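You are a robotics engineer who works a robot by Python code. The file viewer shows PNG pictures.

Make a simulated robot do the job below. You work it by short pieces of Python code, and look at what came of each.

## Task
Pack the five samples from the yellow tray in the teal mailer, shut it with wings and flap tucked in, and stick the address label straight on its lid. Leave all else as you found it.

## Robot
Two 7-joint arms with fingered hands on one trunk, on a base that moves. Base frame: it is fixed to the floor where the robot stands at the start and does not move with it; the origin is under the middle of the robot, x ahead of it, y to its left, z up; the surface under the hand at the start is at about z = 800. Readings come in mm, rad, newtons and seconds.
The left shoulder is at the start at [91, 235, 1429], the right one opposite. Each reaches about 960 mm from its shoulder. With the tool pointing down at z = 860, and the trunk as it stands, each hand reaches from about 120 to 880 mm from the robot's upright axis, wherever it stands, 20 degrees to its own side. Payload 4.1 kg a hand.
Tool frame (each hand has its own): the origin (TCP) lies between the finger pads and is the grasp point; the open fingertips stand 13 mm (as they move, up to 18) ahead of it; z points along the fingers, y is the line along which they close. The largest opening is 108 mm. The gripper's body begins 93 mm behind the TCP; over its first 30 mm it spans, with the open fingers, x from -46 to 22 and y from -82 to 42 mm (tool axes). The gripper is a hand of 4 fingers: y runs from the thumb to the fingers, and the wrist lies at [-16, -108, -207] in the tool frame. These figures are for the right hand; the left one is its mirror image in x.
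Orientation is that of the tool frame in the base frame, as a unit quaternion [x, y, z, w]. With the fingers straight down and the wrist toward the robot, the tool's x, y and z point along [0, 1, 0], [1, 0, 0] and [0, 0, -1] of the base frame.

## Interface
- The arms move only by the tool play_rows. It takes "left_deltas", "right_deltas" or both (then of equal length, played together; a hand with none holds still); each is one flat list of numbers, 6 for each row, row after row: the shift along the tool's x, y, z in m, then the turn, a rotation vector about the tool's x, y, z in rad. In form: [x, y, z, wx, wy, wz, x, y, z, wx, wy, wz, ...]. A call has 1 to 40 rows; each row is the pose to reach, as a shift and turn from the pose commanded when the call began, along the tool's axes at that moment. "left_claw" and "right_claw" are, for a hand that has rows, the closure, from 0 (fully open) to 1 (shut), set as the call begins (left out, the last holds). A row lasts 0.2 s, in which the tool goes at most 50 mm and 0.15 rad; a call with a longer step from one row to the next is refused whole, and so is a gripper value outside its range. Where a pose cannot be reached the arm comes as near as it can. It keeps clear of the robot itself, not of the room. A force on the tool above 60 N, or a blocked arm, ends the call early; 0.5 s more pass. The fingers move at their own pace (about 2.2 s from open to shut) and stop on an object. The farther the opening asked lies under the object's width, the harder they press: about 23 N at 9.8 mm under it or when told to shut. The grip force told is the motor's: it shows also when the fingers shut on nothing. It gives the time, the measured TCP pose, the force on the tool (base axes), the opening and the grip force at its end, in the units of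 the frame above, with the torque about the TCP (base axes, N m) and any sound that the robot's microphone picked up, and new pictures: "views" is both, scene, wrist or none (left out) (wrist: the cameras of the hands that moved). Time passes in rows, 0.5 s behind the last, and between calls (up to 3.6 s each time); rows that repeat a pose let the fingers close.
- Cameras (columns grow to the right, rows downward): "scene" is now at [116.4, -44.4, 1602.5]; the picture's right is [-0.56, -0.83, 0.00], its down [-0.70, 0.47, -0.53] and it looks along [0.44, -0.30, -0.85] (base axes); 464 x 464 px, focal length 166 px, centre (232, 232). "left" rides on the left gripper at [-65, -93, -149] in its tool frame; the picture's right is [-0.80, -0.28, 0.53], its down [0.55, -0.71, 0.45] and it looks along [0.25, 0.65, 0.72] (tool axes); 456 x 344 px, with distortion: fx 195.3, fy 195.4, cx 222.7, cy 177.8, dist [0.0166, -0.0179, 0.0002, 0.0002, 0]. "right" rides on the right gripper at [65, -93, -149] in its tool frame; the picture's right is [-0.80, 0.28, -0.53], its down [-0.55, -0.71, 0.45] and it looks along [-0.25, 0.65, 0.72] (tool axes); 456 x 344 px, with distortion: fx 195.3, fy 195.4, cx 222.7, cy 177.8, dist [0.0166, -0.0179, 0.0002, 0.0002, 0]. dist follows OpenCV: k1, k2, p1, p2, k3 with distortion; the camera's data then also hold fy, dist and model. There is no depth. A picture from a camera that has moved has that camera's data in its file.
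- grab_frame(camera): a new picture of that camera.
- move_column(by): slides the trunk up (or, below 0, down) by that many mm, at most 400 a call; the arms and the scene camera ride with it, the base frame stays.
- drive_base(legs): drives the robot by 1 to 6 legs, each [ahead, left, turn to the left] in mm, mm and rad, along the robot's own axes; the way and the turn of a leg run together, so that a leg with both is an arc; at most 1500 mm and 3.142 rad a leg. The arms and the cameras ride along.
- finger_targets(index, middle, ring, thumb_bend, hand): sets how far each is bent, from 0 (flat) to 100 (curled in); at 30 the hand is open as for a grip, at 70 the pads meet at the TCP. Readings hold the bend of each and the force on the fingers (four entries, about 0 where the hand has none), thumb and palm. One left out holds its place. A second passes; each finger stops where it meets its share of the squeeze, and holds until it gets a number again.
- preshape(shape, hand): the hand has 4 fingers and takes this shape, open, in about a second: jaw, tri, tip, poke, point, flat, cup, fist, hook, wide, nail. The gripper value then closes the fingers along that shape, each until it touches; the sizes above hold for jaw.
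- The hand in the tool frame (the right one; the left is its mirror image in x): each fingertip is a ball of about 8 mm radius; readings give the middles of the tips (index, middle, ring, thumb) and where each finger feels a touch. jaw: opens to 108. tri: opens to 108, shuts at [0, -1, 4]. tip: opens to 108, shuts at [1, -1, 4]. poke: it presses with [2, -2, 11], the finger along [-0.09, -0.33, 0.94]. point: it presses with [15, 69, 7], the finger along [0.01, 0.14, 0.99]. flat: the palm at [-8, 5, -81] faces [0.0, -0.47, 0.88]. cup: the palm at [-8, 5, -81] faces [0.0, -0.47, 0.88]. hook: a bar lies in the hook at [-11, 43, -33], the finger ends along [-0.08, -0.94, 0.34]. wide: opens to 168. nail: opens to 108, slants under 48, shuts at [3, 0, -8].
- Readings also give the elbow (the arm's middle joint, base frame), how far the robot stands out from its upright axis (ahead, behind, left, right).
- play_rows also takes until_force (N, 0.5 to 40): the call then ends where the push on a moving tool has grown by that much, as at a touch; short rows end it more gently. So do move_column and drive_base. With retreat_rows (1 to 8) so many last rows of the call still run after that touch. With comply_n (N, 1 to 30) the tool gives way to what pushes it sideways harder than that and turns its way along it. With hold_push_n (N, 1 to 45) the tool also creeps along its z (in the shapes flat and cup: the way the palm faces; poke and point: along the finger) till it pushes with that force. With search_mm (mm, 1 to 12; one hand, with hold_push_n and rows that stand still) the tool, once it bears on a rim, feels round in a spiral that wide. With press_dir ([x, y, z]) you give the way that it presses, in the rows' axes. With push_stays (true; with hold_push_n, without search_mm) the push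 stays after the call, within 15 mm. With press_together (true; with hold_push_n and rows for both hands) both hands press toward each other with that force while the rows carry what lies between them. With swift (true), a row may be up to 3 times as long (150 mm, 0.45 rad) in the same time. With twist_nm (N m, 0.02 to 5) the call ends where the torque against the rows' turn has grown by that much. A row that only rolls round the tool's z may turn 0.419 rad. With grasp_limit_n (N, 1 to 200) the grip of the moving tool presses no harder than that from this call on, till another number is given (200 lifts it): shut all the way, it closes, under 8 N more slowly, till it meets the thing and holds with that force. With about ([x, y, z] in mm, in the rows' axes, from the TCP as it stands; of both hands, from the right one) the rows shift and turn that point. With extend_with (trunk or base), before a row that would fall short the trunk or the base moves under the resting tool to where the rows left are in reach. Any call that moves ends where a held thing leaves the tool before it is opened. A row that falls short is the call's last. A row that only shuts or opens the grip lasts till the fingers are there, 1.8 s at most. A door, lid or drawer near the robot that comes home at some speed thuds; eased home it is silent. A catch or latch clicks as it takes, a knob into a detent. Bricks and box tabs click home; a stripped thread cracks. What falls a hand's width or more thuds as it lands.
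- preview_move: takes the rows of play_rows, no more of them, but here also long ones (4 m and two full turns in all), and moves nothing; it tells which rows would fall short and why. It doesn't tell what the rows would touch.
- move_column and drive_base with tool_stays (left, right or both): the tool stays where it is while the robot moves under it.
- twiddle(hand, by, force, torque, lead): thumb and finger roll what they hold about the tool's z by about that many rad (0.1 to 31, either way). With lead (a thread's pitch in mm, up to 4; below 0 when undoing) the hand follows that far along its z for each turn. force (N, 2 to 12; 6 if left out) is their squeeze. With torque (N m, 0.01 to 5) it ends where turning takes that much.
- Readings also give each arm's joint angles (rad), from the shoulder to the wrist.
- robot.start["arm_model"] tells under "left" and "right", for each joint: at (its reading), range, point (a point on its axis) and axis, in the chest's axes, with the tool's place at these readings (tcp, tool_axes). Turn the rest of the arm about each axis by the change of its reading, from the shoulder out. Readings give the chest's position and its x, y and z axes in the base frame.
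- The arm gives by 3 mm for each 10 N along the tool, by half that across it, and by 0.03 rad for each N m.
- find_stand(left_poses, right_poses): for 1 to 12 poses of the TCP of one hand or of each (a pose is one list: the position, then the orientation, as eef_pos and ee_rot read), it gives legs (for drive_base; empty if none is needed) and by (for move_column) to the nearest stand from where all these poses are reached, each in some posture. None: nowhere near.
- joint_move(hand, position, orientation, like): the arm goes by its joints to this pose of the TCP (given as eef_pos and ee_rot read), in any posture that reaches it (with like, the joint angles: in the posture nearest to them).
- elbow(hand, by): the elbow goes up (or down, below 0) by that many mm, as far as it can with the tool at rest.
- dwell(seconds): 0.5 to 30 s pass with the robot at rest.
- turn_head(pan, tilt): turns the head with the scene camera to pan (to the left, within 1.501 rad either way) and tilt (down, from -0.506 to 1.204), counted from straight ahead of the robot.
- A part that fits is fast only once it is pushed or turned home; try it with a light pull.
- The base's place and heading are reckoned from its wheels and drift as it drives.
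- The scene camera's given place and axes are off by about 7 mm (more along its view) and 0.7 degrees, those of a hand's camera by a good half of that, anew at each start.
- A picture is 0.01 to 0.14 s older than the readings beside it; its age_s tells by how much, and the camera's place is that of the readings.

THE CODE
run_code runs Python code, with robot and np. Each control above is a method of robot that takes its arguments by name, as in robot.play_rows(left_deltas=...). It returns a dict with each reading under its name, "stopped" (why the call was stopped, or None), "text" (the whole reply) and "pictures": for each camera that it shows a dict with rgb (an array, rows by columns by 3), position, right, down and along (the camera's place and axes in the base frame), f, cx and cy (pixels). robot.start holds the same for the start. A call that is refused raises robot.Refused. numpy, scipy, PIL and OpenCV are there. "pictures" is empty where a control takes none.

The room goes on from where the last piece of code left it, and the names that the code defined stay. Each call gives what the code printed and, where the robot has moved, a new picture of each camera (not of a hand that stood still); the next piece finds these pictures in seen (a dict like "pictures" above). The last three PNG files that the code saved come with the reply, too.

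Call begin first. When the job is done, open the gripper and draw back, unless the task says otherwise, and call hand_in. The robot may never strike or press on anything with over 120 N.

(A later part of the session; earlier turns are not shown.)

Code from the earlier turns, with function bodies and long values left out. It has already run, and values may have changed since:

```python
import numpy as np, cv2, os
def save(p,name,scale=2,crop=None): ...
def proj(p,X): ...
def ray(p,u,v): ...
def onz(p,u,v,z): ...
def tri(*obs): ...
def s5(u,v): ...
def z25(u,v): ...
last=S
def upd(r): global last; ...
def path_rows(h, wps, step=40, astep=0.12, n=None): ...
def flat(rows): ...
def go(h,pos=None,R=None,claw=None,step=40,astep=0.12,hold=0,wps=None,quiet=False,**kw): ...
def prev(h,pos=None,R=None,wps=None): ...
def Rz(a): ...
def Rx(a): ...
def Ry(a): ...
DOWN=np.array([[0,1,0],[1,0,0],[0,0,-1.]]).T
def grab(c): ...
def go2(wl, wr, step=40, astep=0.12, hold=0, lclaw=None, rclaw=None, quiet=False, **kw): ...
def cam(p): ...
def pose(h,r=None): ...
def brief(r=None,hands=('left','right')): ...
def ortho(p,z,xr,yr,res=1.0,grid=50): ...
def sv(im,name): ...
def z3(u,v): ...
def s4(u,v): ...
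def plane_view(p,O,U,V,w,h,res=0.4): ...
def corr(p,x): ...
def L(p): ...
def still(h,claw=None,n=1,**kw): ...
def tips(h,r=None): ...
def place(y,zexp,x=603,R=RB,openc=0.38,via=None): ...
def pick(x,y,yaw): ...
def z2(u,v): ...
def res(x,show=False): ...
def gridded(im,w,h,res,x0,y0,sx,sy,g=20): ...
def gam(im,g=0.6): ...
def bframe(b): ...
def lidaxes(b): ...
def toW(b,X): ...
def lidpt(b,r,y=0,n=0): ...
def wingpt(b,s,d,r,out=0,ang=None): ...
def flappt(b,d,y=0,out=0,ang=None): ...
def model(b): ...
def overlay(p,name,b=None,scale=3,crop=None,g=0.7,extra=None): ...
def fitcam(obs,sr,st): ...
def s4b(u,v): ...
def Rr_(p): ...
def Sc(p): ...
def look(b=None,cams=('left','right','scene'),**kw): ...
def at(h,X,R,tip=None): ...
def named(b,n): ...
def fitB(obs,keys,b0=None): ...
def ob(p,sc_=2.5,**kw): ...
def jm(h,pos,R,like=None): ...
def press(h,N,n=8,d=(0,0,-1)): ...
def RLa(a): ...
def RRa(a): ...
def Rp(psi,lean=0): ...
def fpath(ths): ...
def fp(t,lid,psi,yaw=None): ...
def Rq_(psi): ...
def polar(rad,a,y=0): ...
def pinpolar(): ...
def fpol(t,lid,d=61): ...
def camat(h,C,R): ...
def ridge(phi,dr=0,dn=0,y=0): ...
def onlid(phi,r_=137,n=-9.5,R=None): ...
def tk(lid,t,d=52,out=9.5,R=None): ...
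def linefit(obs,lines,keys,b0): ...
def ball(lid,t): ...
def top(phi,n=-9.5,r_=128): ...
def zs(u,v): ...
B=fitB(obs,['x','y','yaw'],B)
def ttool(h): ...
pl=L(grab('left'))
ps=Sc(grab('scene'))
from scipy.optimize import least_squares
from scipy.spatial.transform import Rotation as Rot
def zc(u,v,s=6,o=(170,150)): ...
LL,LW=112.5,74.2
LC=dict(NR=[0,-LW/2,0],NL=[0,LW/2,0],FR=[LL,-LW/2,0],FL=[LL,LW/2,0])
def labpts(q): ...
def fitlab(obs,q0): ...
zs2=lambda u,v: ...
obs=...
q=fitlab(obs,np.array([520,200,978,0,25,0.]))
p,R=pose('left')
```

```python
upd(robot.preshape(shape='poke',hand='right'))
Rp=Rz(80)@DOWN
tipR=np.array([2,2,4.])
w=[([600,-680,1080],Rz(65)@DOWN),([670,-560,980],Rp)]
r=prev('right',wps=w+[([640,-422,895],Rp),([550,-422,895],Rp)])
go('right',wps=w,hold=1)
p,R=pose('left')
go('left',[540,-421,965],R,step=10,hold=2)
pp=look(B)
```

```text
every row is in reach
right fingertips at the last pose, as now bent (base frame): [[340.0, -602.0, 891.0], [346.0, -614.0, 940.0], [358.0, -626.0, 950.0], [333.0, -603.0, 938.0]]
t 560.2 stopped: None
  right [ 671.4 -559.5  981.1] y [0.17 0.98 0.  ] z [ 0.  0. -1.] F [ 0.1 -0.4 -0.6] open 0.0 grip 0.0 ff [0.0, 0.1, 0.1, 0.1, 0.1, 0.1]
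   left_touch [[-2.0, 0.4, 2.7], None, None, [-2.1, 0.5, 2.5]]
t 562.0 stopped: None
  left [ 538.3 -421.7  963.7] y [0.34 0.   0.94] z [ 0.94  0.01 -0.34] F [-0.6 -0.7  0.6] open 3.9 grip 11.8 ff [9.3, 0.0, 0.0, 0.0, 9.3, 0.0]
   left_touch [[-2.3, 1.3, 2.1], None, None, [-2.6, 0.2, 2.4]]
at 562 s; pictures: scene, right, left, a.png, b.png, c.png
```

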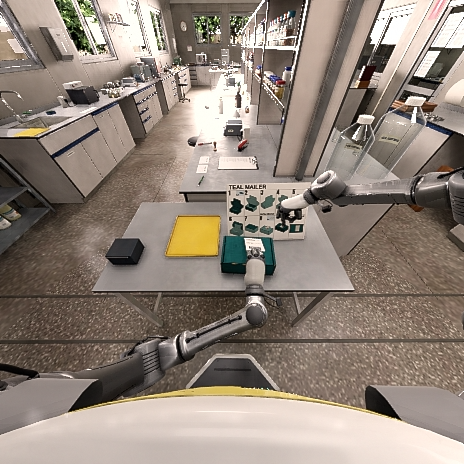

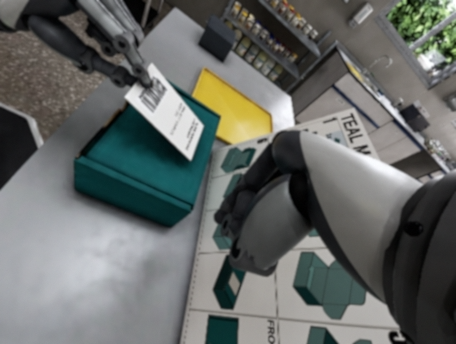

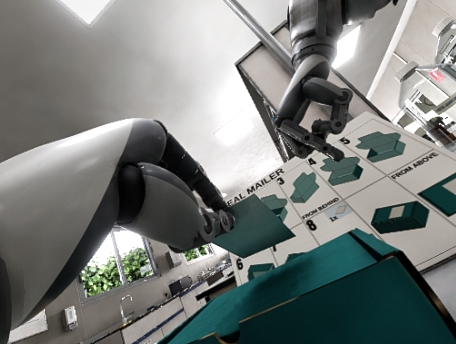

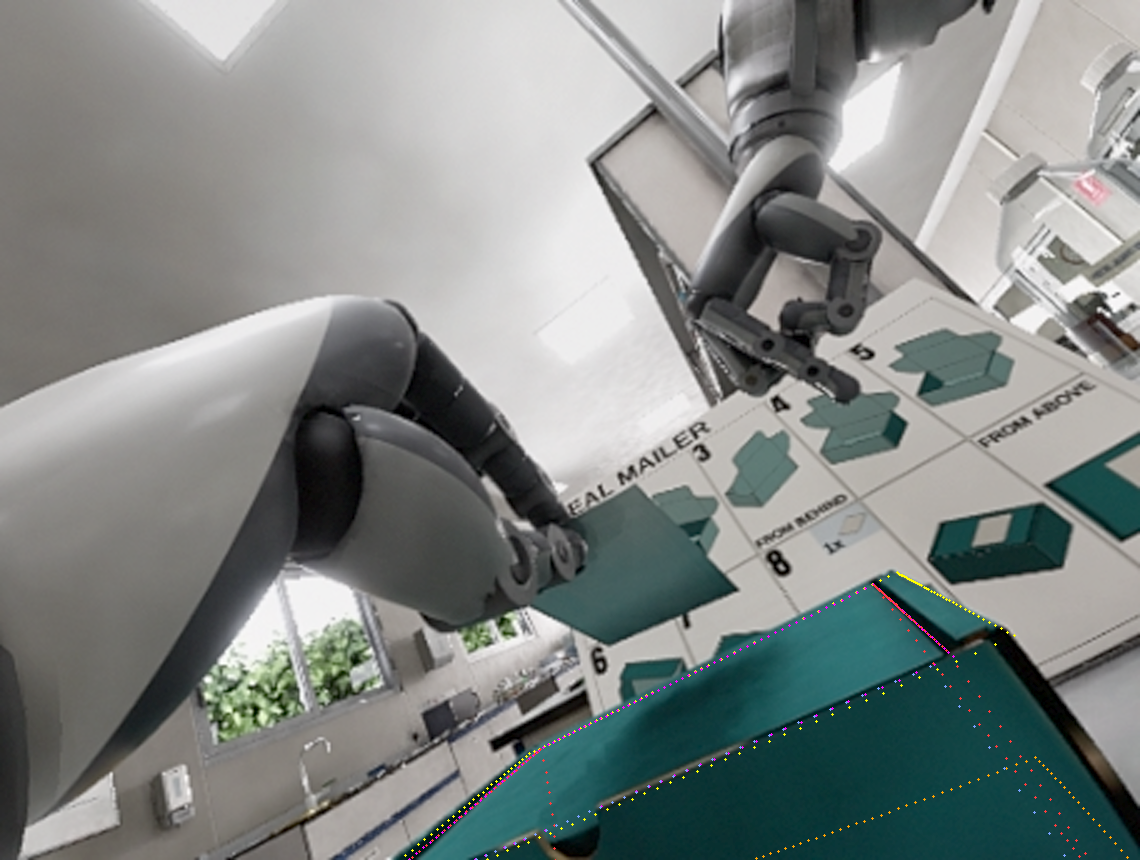

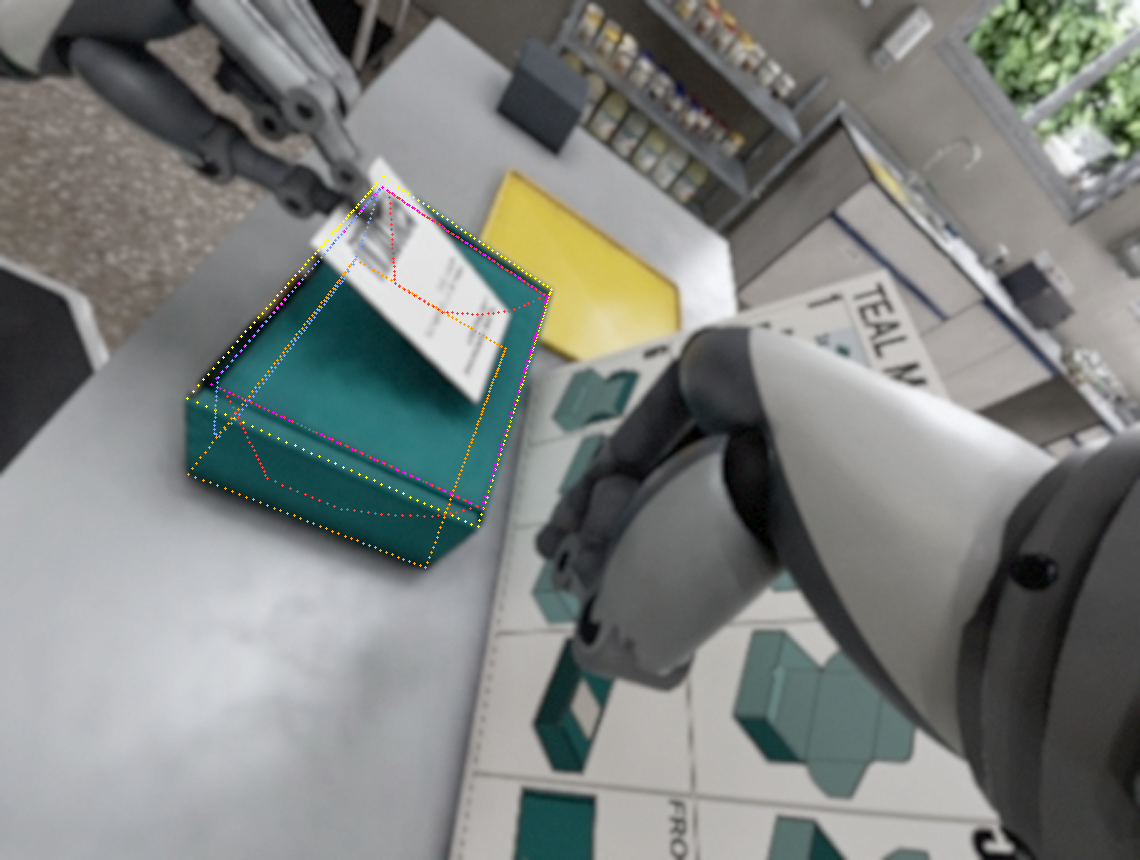

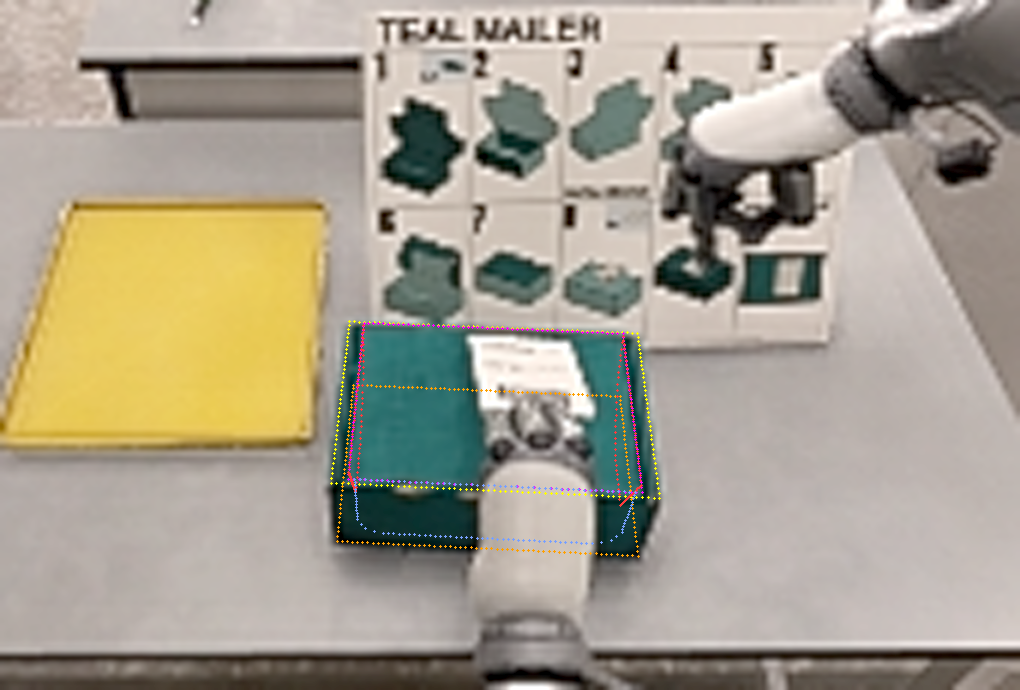

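```python
save(pp['left'],'a.png',9,crop=(200,180,310,270))
save(pp['right'],'b.png',8,crop=(110,50,230,175))
```

```text
at 562 s; pictures: a.png, b.png
```

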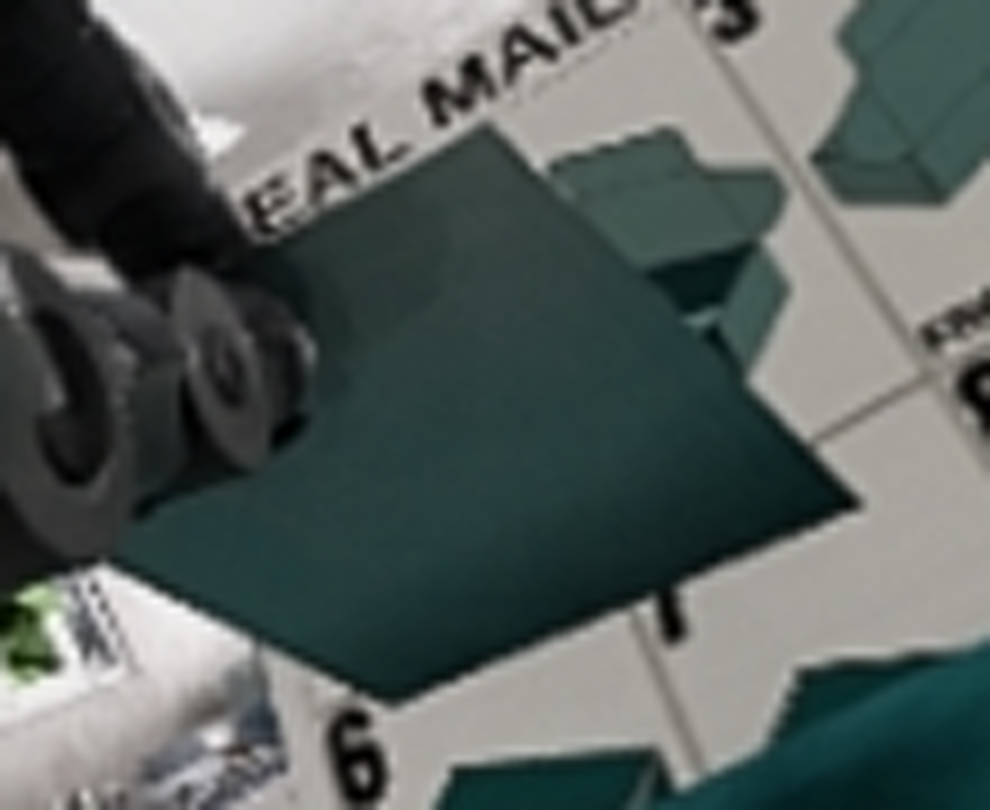

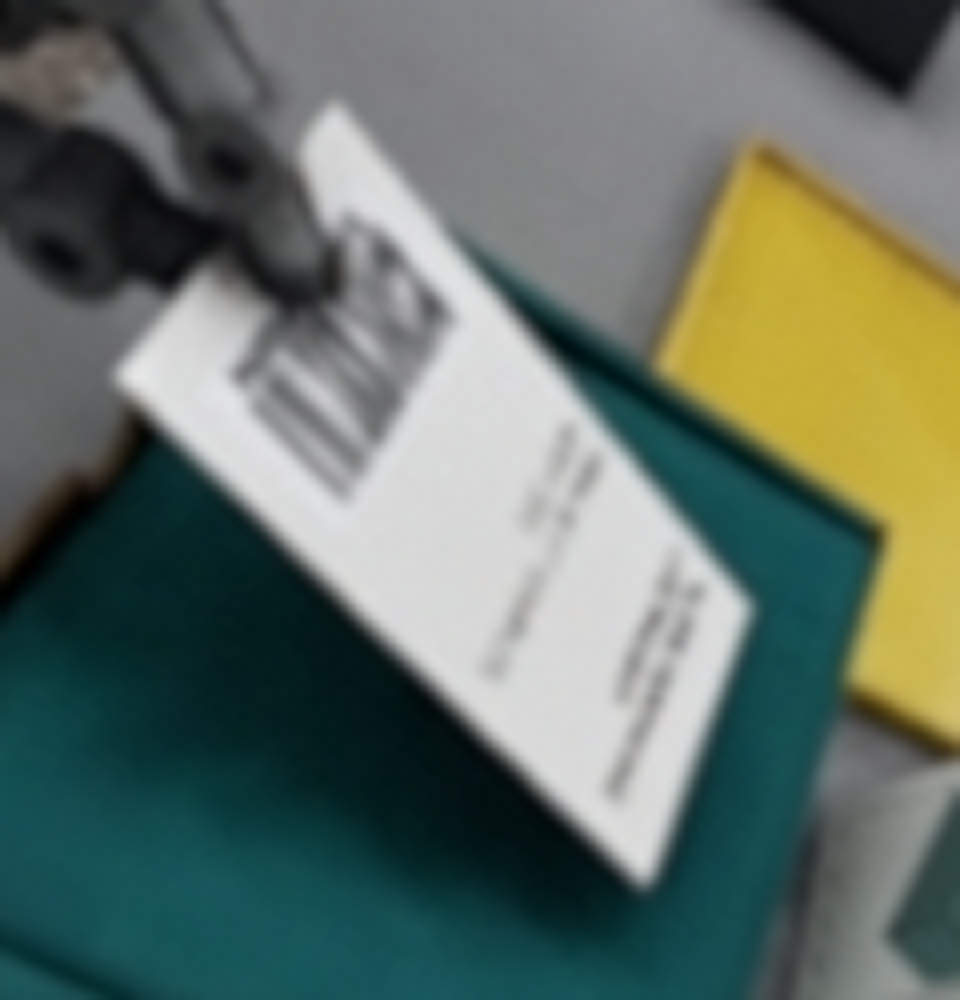

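```python
zl=lambda u,v: zc(u,v,9,(200,180)); zr=lambda u,v: zc(u,v,8,(110,50))
pl,pr=pp['left'],pp['right']
obs=[(pl,'NR',zl(486,121),1),(pl,'FR',zl(866,504),1),(pl,'FL',zl(394,707),1),(pr,'NL',zr(334,97),.7),(pr,'NR',zr(110,377),.7),(pr,'FR',zr(648,896),.7),(pr,'FL',zr(759,604),.7)]
q=fitlab(obs,np.array([532,-421,968,0,25,0.]))
P=labpts(q); print({k:np.round(v,1) for k,v in P.items()})
print('right only'); fitlab(obs[3:],q)
for k,a,b in [('NR',obs[0],obs[4]),('FR',obs[1],obs[5]),('FL',obs[2],obs[6])]: print(k,tri((pl,*a[2]),(pr,*b[2])))
p,R=pose('left'); print({k:np.round((v-p)@R,1) for k,v in P.items()})
print(toW(B,[0,0,0]),toW(B,[-20,-19,0]),toW(B,[-132.5,-19,0]))
```

```text
[ 534.5 -422.5  966.6    1.    25.2    5.5] res [ 0.8  0.4  0.2 -0.   0.7 -0.8  0.2  0.4  1.4 -0.9 -0.6 -2.5 -1.5 -0.4]
{'NR': array([ 533.6, -459.5,  963.4]), 'NL': array([ 535.4, -385.6,  969.8]), 'FR': array([ 635.4, -457.7,  915.4]), 'FL': array([ 637.1, -383.8,  921.8])}
right only
[ 535.7 -432.5  973.1    1.2   24.9    6.7] res [ 0.1 -0.2 -0.1  0.2  0.1 -0.4 -0.1  0.5]
NR (array([ 532.067, -460.204,  962.656]), [1.3, 1.3])
FR (array([ 638.855, -458.838,  913.925]), [2.3, 2.3])
FL (array([ 640.985, -381.014,  921.168]), [0.2, 0.2])
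{'NR': array([-37.7,  -2. ,  -4.6]), 'NL': array([36.2,  4.8, -4.4]), 'FR': array([-37.1, -12.8, 107.4]), 'FL': array([ 36.8,  -6. , 107.6])}
[ 670.861 -403.316  888.   ] [ 650.059 -421.434  888.   ] [ 537.664 -416.576  888.   ]
at 562 s; pictures: none, as the robot has not moved
```

```python
def Rl_(q): return Rot.from_euler('ZYX',q[3:],degrees=True).as_matrix()
def place_pose(q,far,ypr):
    p,R=pose('left'); P=labpts(q); F=(P['FR']+P['FL'])/2
    Rc=Rot.from_euler('ZYX',ypr,degrees=True).as_matrix()@Rl_(q).T
    return np.array(far)+Rc@(p-F), Rc@R
pt,Rt=place_pose(q,[649.5,-421.5,898],[-2.35,25.2,0.5]); print(pt,np.round(Rt,2))
go('left',pt,Rt,step=5,astep=0.03,hold=2)
pp=look(B)
save(pp['left'],'a.png',9,crop=(200,180,310,270))
save(pp['right'],'b.png',5,crop=(60,50,240,240))
```

```text
[ 551.543 -416.839  942.979] [[ 0.01  0.34  0.94]
 [ 1.    0.07 -0.04]
 [-0.08  0.94 -0.34]]
t 563.6 stopped: None
  left [ 552.9 -415.3  944.7] y [0.34 0.07 0.94] z [ 0.94 -0.04 -0.34] F [0.2 0.5 0. ] open 3.9 grip 11.5 ff [9.3, 0.0, 0.0, 0.0, 9.3, 0.1]
   left_touch [[-1.5, 0.2, 1.8], None, None, [-2.2, 0.0, 1.6]]
at 564 s; pictures: scene, left, c.png, a.png, b.png
```

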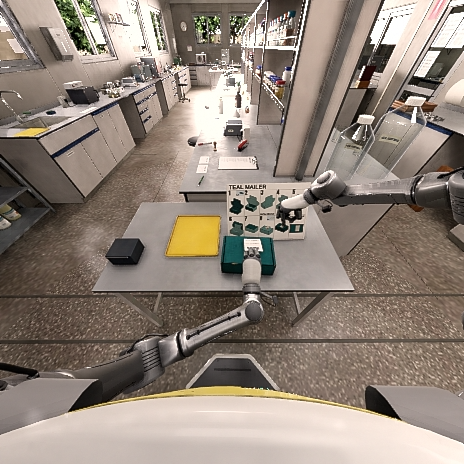

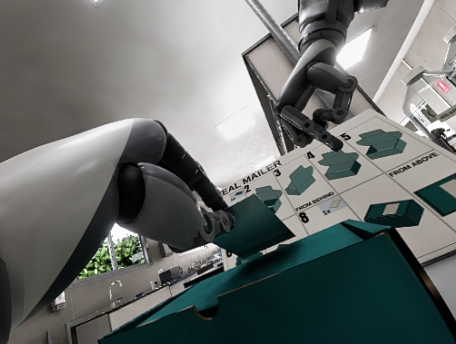

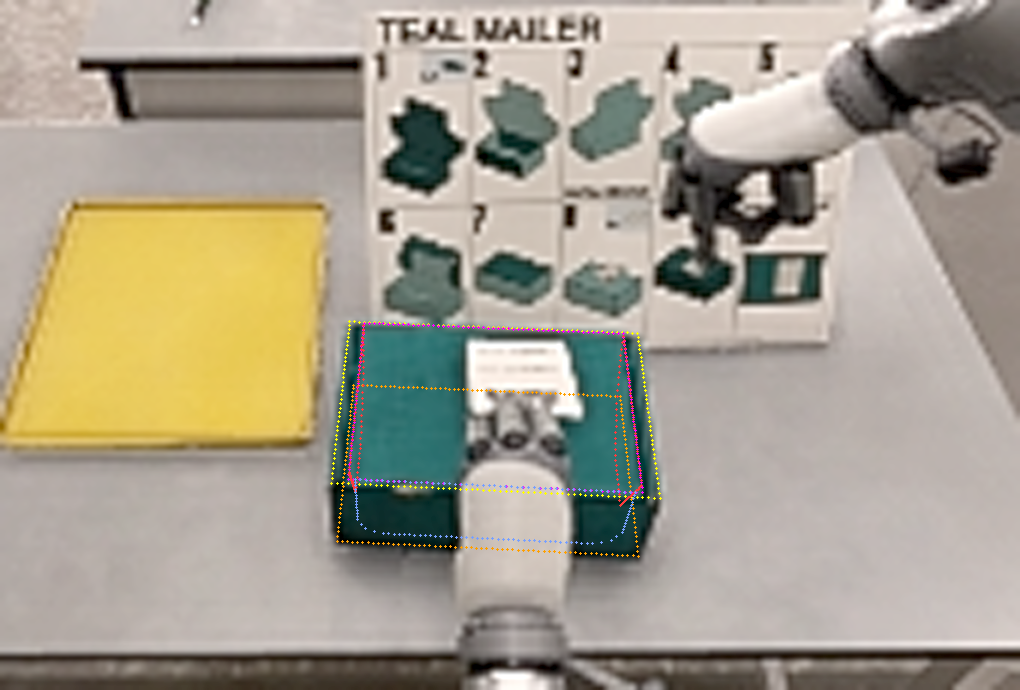

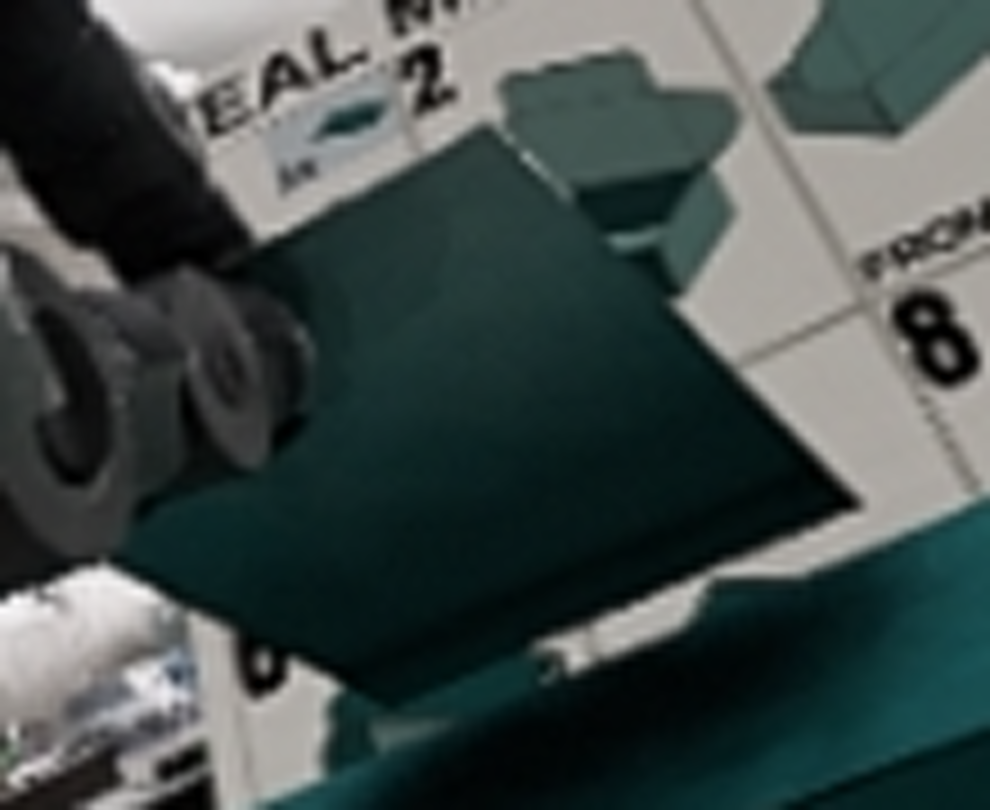

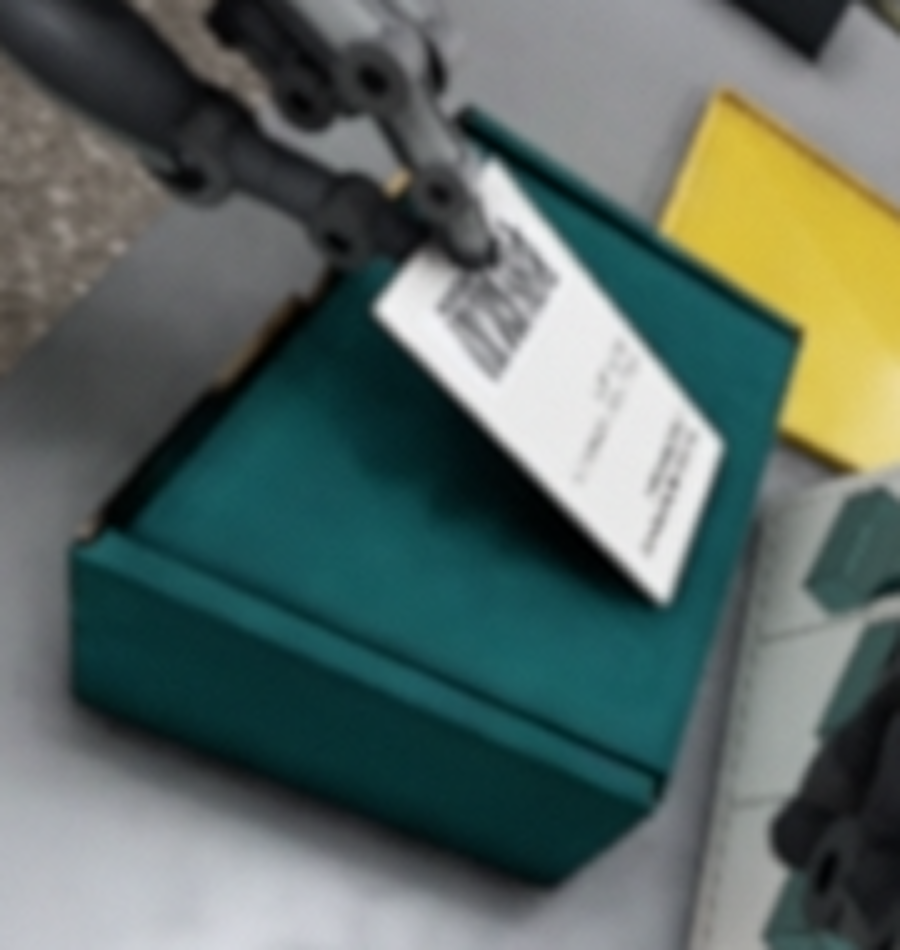

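```python
pl,pr=pp['left'],pp['right']
zr=lambda u,v: zc(u,v,5,(60,50))
obs=[(pl,'NR',zl(486,122),1),(pl,'FR',zl(866,506),1),(pl,'FL',zl(394,708),1),(pr,'NL',zr(493,157),.7),(pr,'NR',zr(372,309),.7),(pr,'FR',zr(667,608),.7),(pr,'FL',zr(727,443),.7)]
q=fitlab(obs,q); P=labpts(q); print({k:np.round(v,1) for k,v in P.items()})
print('right only'); qr=fitlab(obs[3:],q)
a,b=onz(pr,*zr(667,608),898),onz(pr,*zr(727,443),898); print(a,b,np.degrees(np.arctan2(-(b-a)[0],(b-a)[1])))
a,b=onz(pr,*zr(660,805),888),onz(pr,*zr(803,330),888); print(a,b,np.degrees(np.arctan2(-(b-a)[0],(b-a)[1])))
sv(ortho(pr,890,(490,710),(-560,-260),res=0.3,grid=50),'a.png')
sv(ortho(pp['scene'],890,(490,710),(-560,-260),res=0.3,grid=50),'b.png')
```

```text
[ 549.1 -418.1  946.4   -2.5   25.5    0.4] res [ 0.5  0.3  0.   0.   0.6 -0.6  0.1  0.3  1.1 -0.6 -0.6 -1.8 -1.2 -0.2]
{'NR': array([ 547.3, -455.2,  946.1]), 'NL': array([ 550.8, -381.1,  946.6]), 'FR': array([ 648.8, -459.6,  897.7]), 'FL': array([ 652.2, -385.5,  898.2])}
right only
[ 549.5 -426.6  952.6   -2.3   25.1    1.5] res [ 0.1 -0.2 -0.1  0.1  0.1 -0.3 -0.1  0.3]
[ 651.097 -463.72   898.   ] [ 655.453 -383.786  898.   ] -3.119286146220649
[ 668.363 -522.164  888.   ] [ 677.968 -284.849  888.   ] -2.317660996179923
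at 564 s; pictures: a.png, b.png
```

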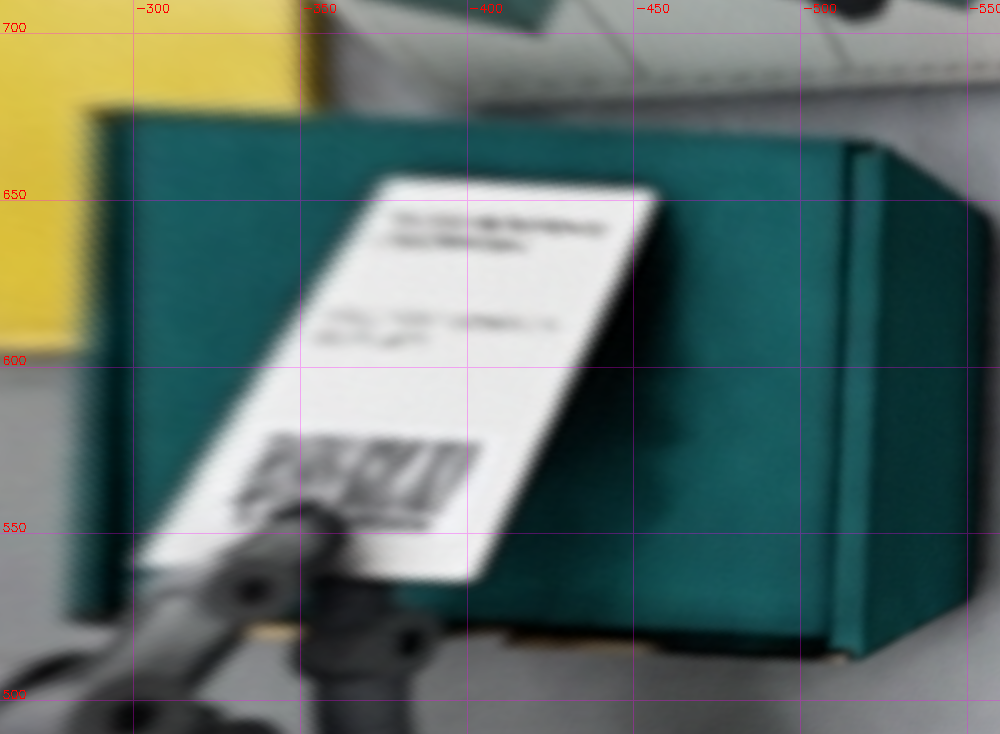

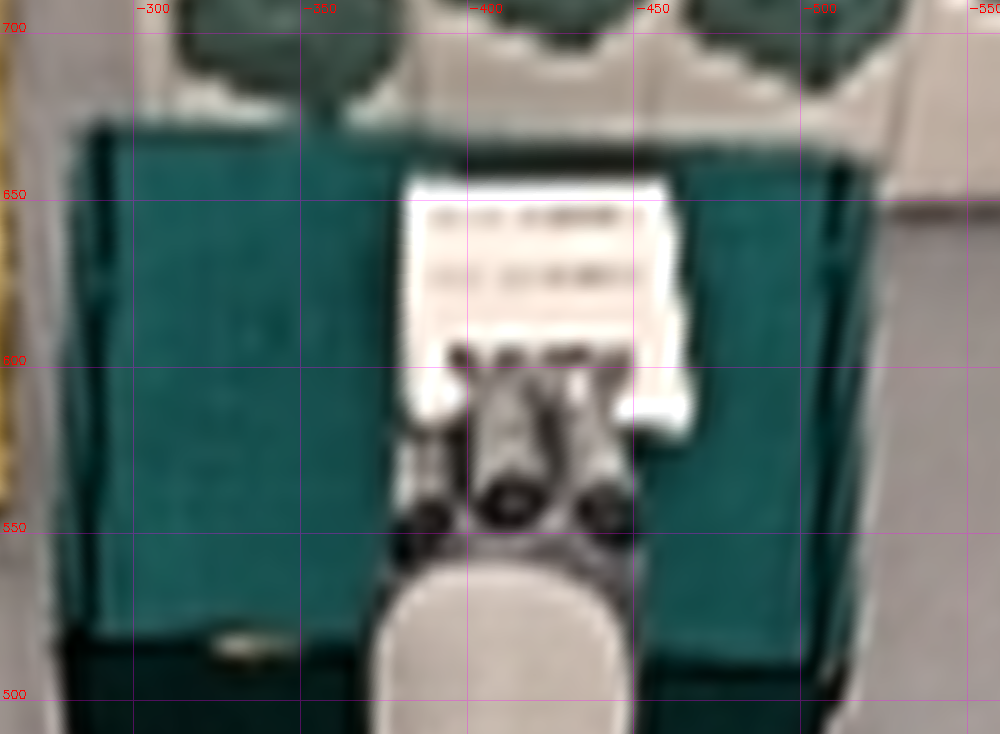

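```python
p,R=pose('left'); pL0,RL0=p.copy(),R.copy()
go('left',wps=[(p+[0,0.3,-10],R),(p+[-3.5,0.4,-18],R),(p+[-6.3,0.6,-27],R)],step=2.5,hold=2,until_force=3)
print(tips('left')[[0,3]])
pp=look(B)
save(pp['left'],'a.png',6,crop=(170,150,360,320))
save(pp['right'],'b.png',5,crop=(60,50,240,240))
sv(ortho(pp['right'],888,(490,710),(-560,-260),res=0.3,grid=50),'c.png')
```

```text
t 567.1 stopped: None
  left [ 546.6 -414.8  915.4] y [0.34 0.07 0.94] z [ 0.94 -0.04 -0.34] F [-0.6 -0.3  0.6] open 4.0 grip 12.1 ff [9.9, 0.0, 0.1, 0.0, 9.6, 0.0]
   left_touch [[-2.1, 1.1, 2.8], None, None, [-1.9, 0.2, 0.6]]
[[ 551.034 -417.081  919.713]
 [ 546.088 -418.006  909.312]]
at 567 s; pictures: scene, left, a.png, b.png, c.png
```

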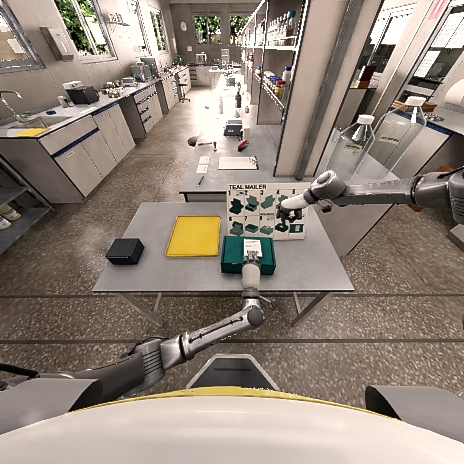

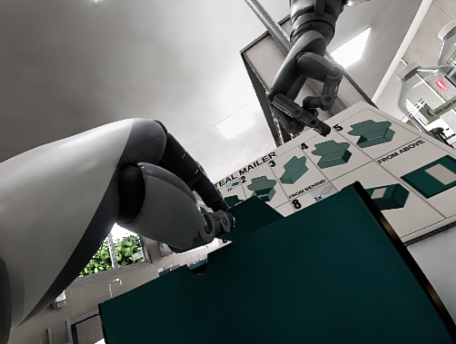

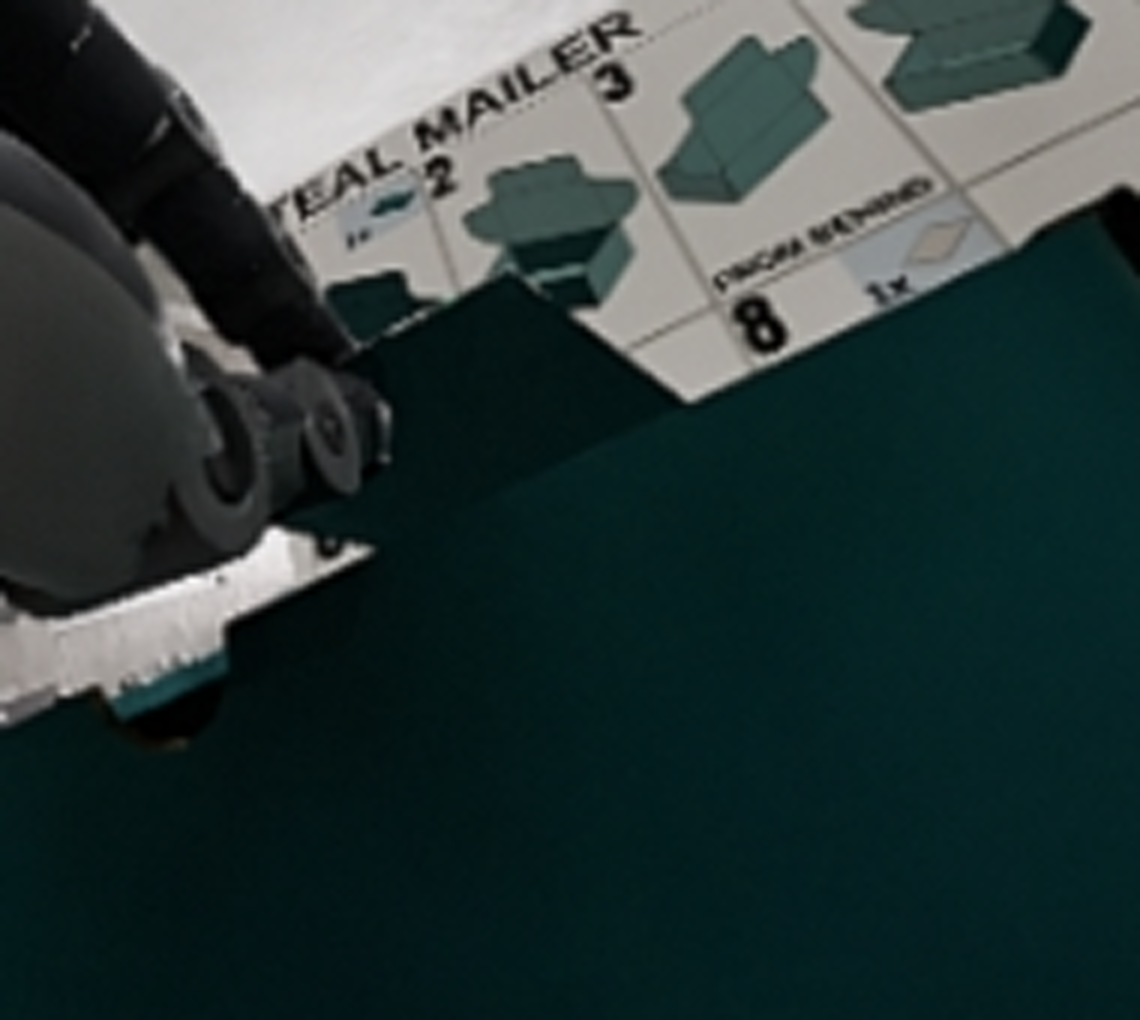

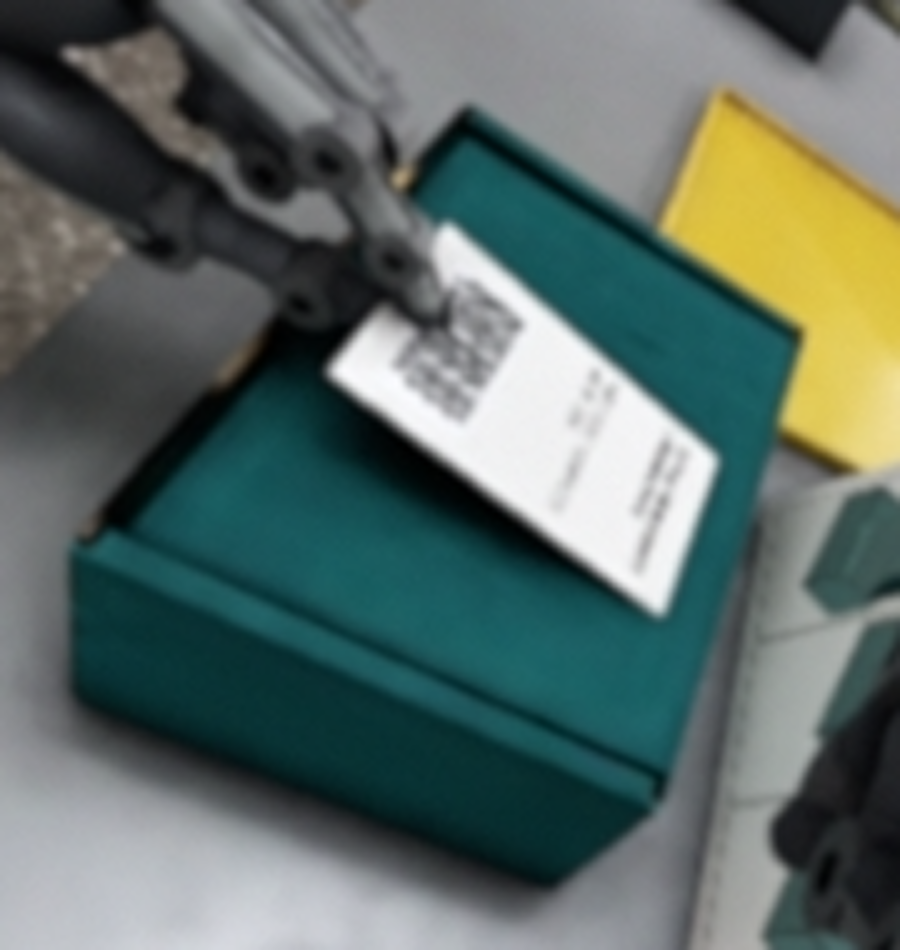

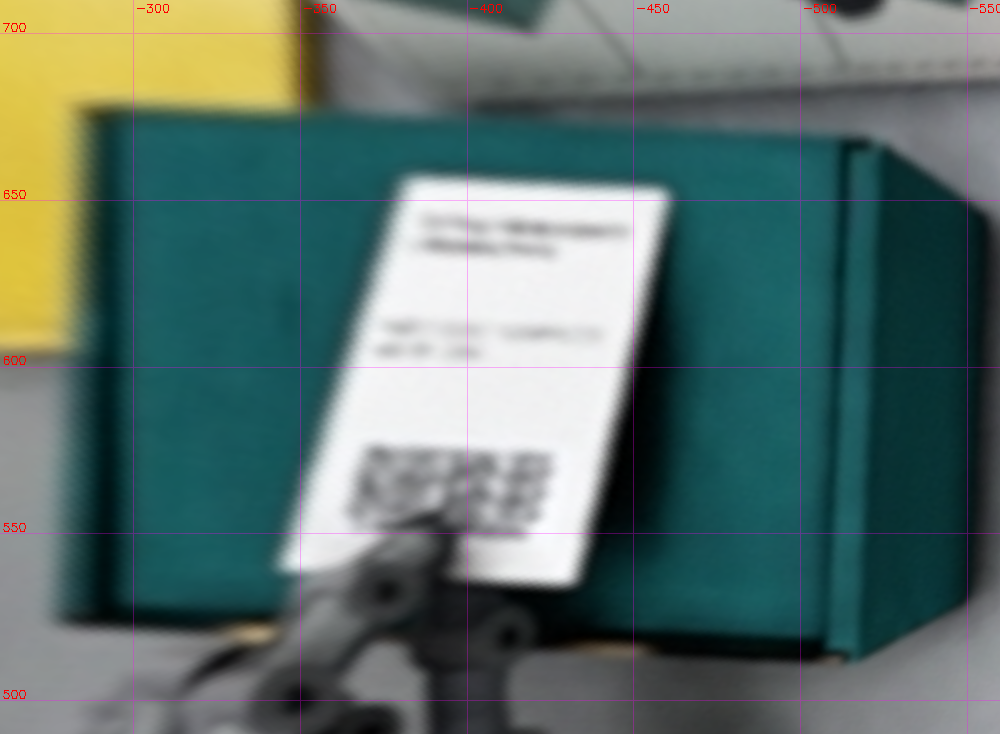

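```python
print(ttool('right')[0])
tipR=ttool('right')[0]
go('right',wps=[at('right',[655,-450,950],Rp,tipR),at('right',[646,-421.5,912],Rp,tipR)],step=20,hold=2)
print(tips('right')[0])
go('right',*at('right',[646,-421.5,888],Rp,tipR),step=2,until_force=3.5)
print(tips('right')[0])
pp=look(B)
save(pp['left'],'a.png',6,crop=(170,150,360,320))
save(pp['right'],'b.png',2.5)
```

```text
[2.8 0.2 3.5]
t 570.6 stopped: None
  right [ 649.5 -423.   914.7] y [ 0.18  0.98 -0.  ] z [-0. -0. -1.] F [0.2 0.6 0. ] open 0.0 grip 0.0 ff [0.0, 0.0, 0.0, 0.0, 0.1, 0.0]
   left_touch [[-2.8, 0.6, 4.3], None, None, [-1.8, 0.3, 1.1]]
[ 646.802 -422.356  911.201]
t 572.7 stopped: stopped in row 8 (right hand): the force on the tool changed by as much as was asked; the commanded pose now lies on the row's line, as far along as the tool got
  right [ 649.7 -421.5  904.5] y [ 0.18  0.98 -0.  ] z [-0. -0. -1.] F [0.  0.4 1.3] open 0.0 grip 0.0 ff [0.3, 0.0, 0.1, 0.1, 0.0, 0.1]
   left_touch [[-2.6, 0.6, 3.6], None, None, [-1.9, 0.9, 1.3]]
[ 647.111 -421.471  901.004]
at 573 s; pictures: scene, right, c.png, a.png, b.png
```

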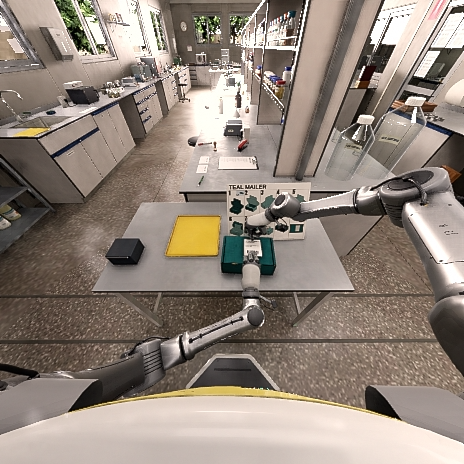

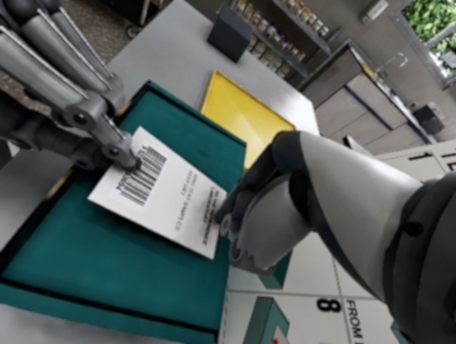

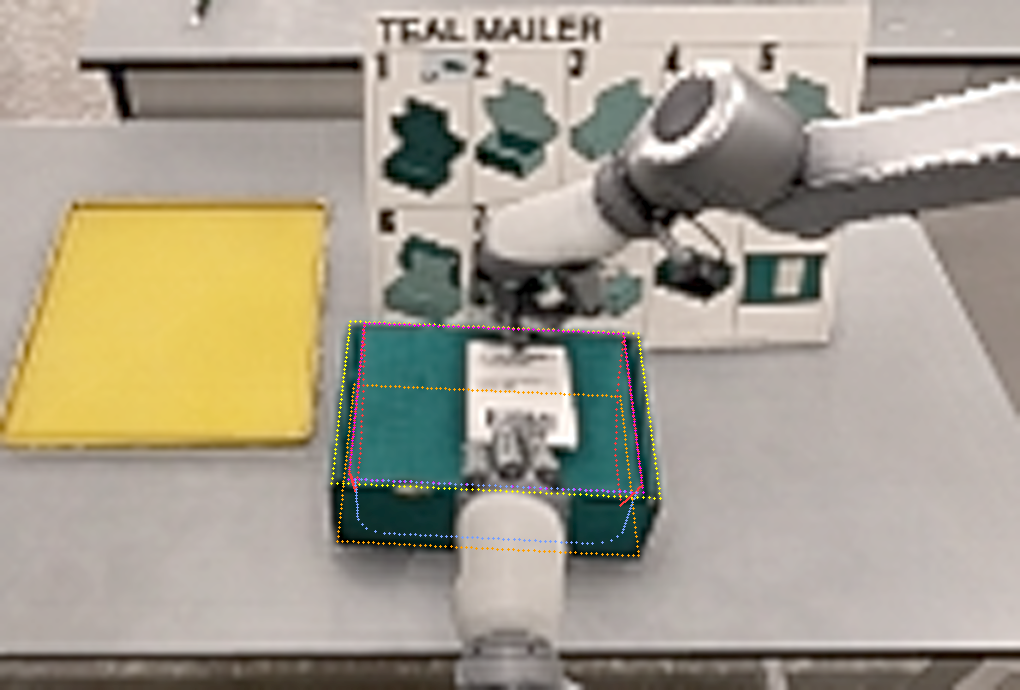

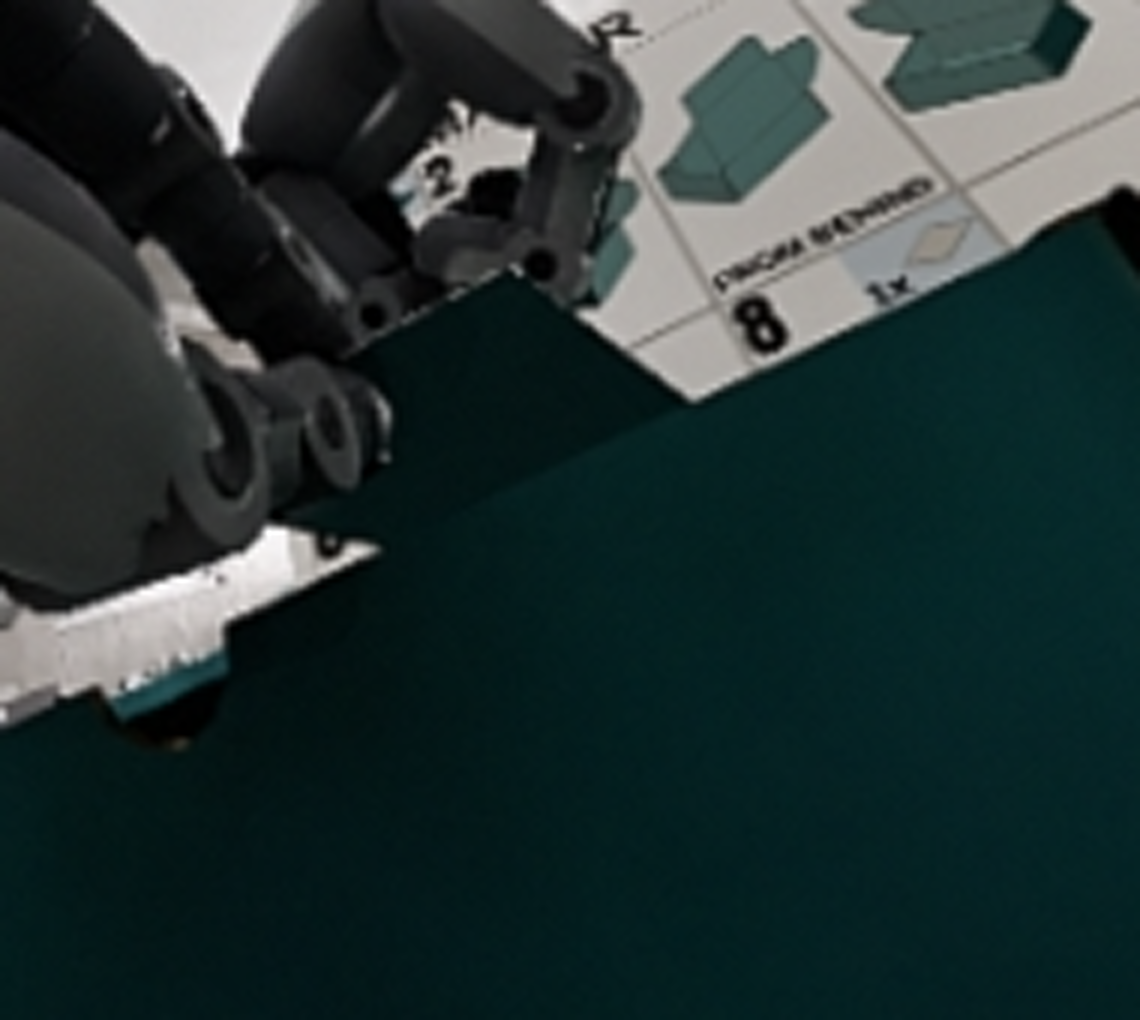

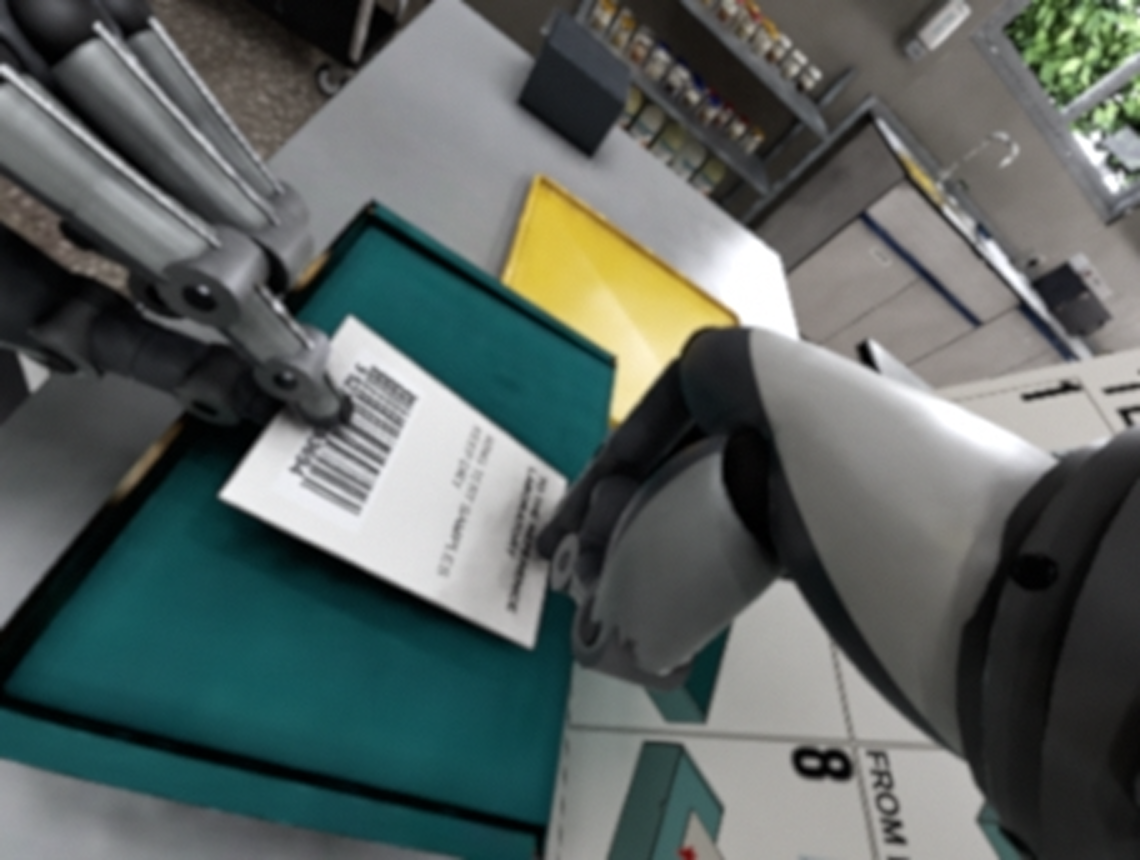

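```python
r=press('right',4,n=6); brief()
print(tips('right')[0])
print([ (k,v) for k,v in last.items() if 'bend' in k])
```

```text
t 574.4 stopped: None
  right [ 649.8 -421.7  903.2] y [ 0.18  0.98 -0.  ] z [-0. -0. -1.] F [-0.4  0.2  6.5] open 0.0 grip 0.0 ff [5.1, 0.0, 0.0, 0.0, 0.0, 0.1]
   left_touch [[-1.9, 1.1, 3.6], None, None, [-2.3, 0.7, 1.2]]
   right_touch [[6.2, 2.1, 11.4], None, None, None]
t 574.4 stopped: None
  left [ 546.6 -414.7  915.4] y [0.34 0.07 0.94] z [ 0.94 -0.04 -0.34] F [ 0.7  0.4 -0.4] open 3.6 grip 12.1 ff [9.4, 0.0, 0.0, 0.0, 9.7, 0.0]
  right [ 649.8 -421.7  903.2] y [ 0.18  0.98 -0.  ] z [-0. -0. -1.] F [-0.4  0.2  6.5] open 0.0 grip 0.0 ff [5.1, 0.0, 0.0, 0.0, 0.0, 0.1]
   left_touch [[-1.9, 1.1, 3.6], None, None, [-2.3, 0.7, 1.2]]
   right_touch [[6.2, 2.1, 11.4], None, None, None]
[ 646.443 -423.549  900.413]
[('left_bend', [71.0, 100.0, 100.0, 71.0]), ('right_bend', [71.0, 93.0, 95.0, 100.0])]
at 574 s; pictures: scene
```

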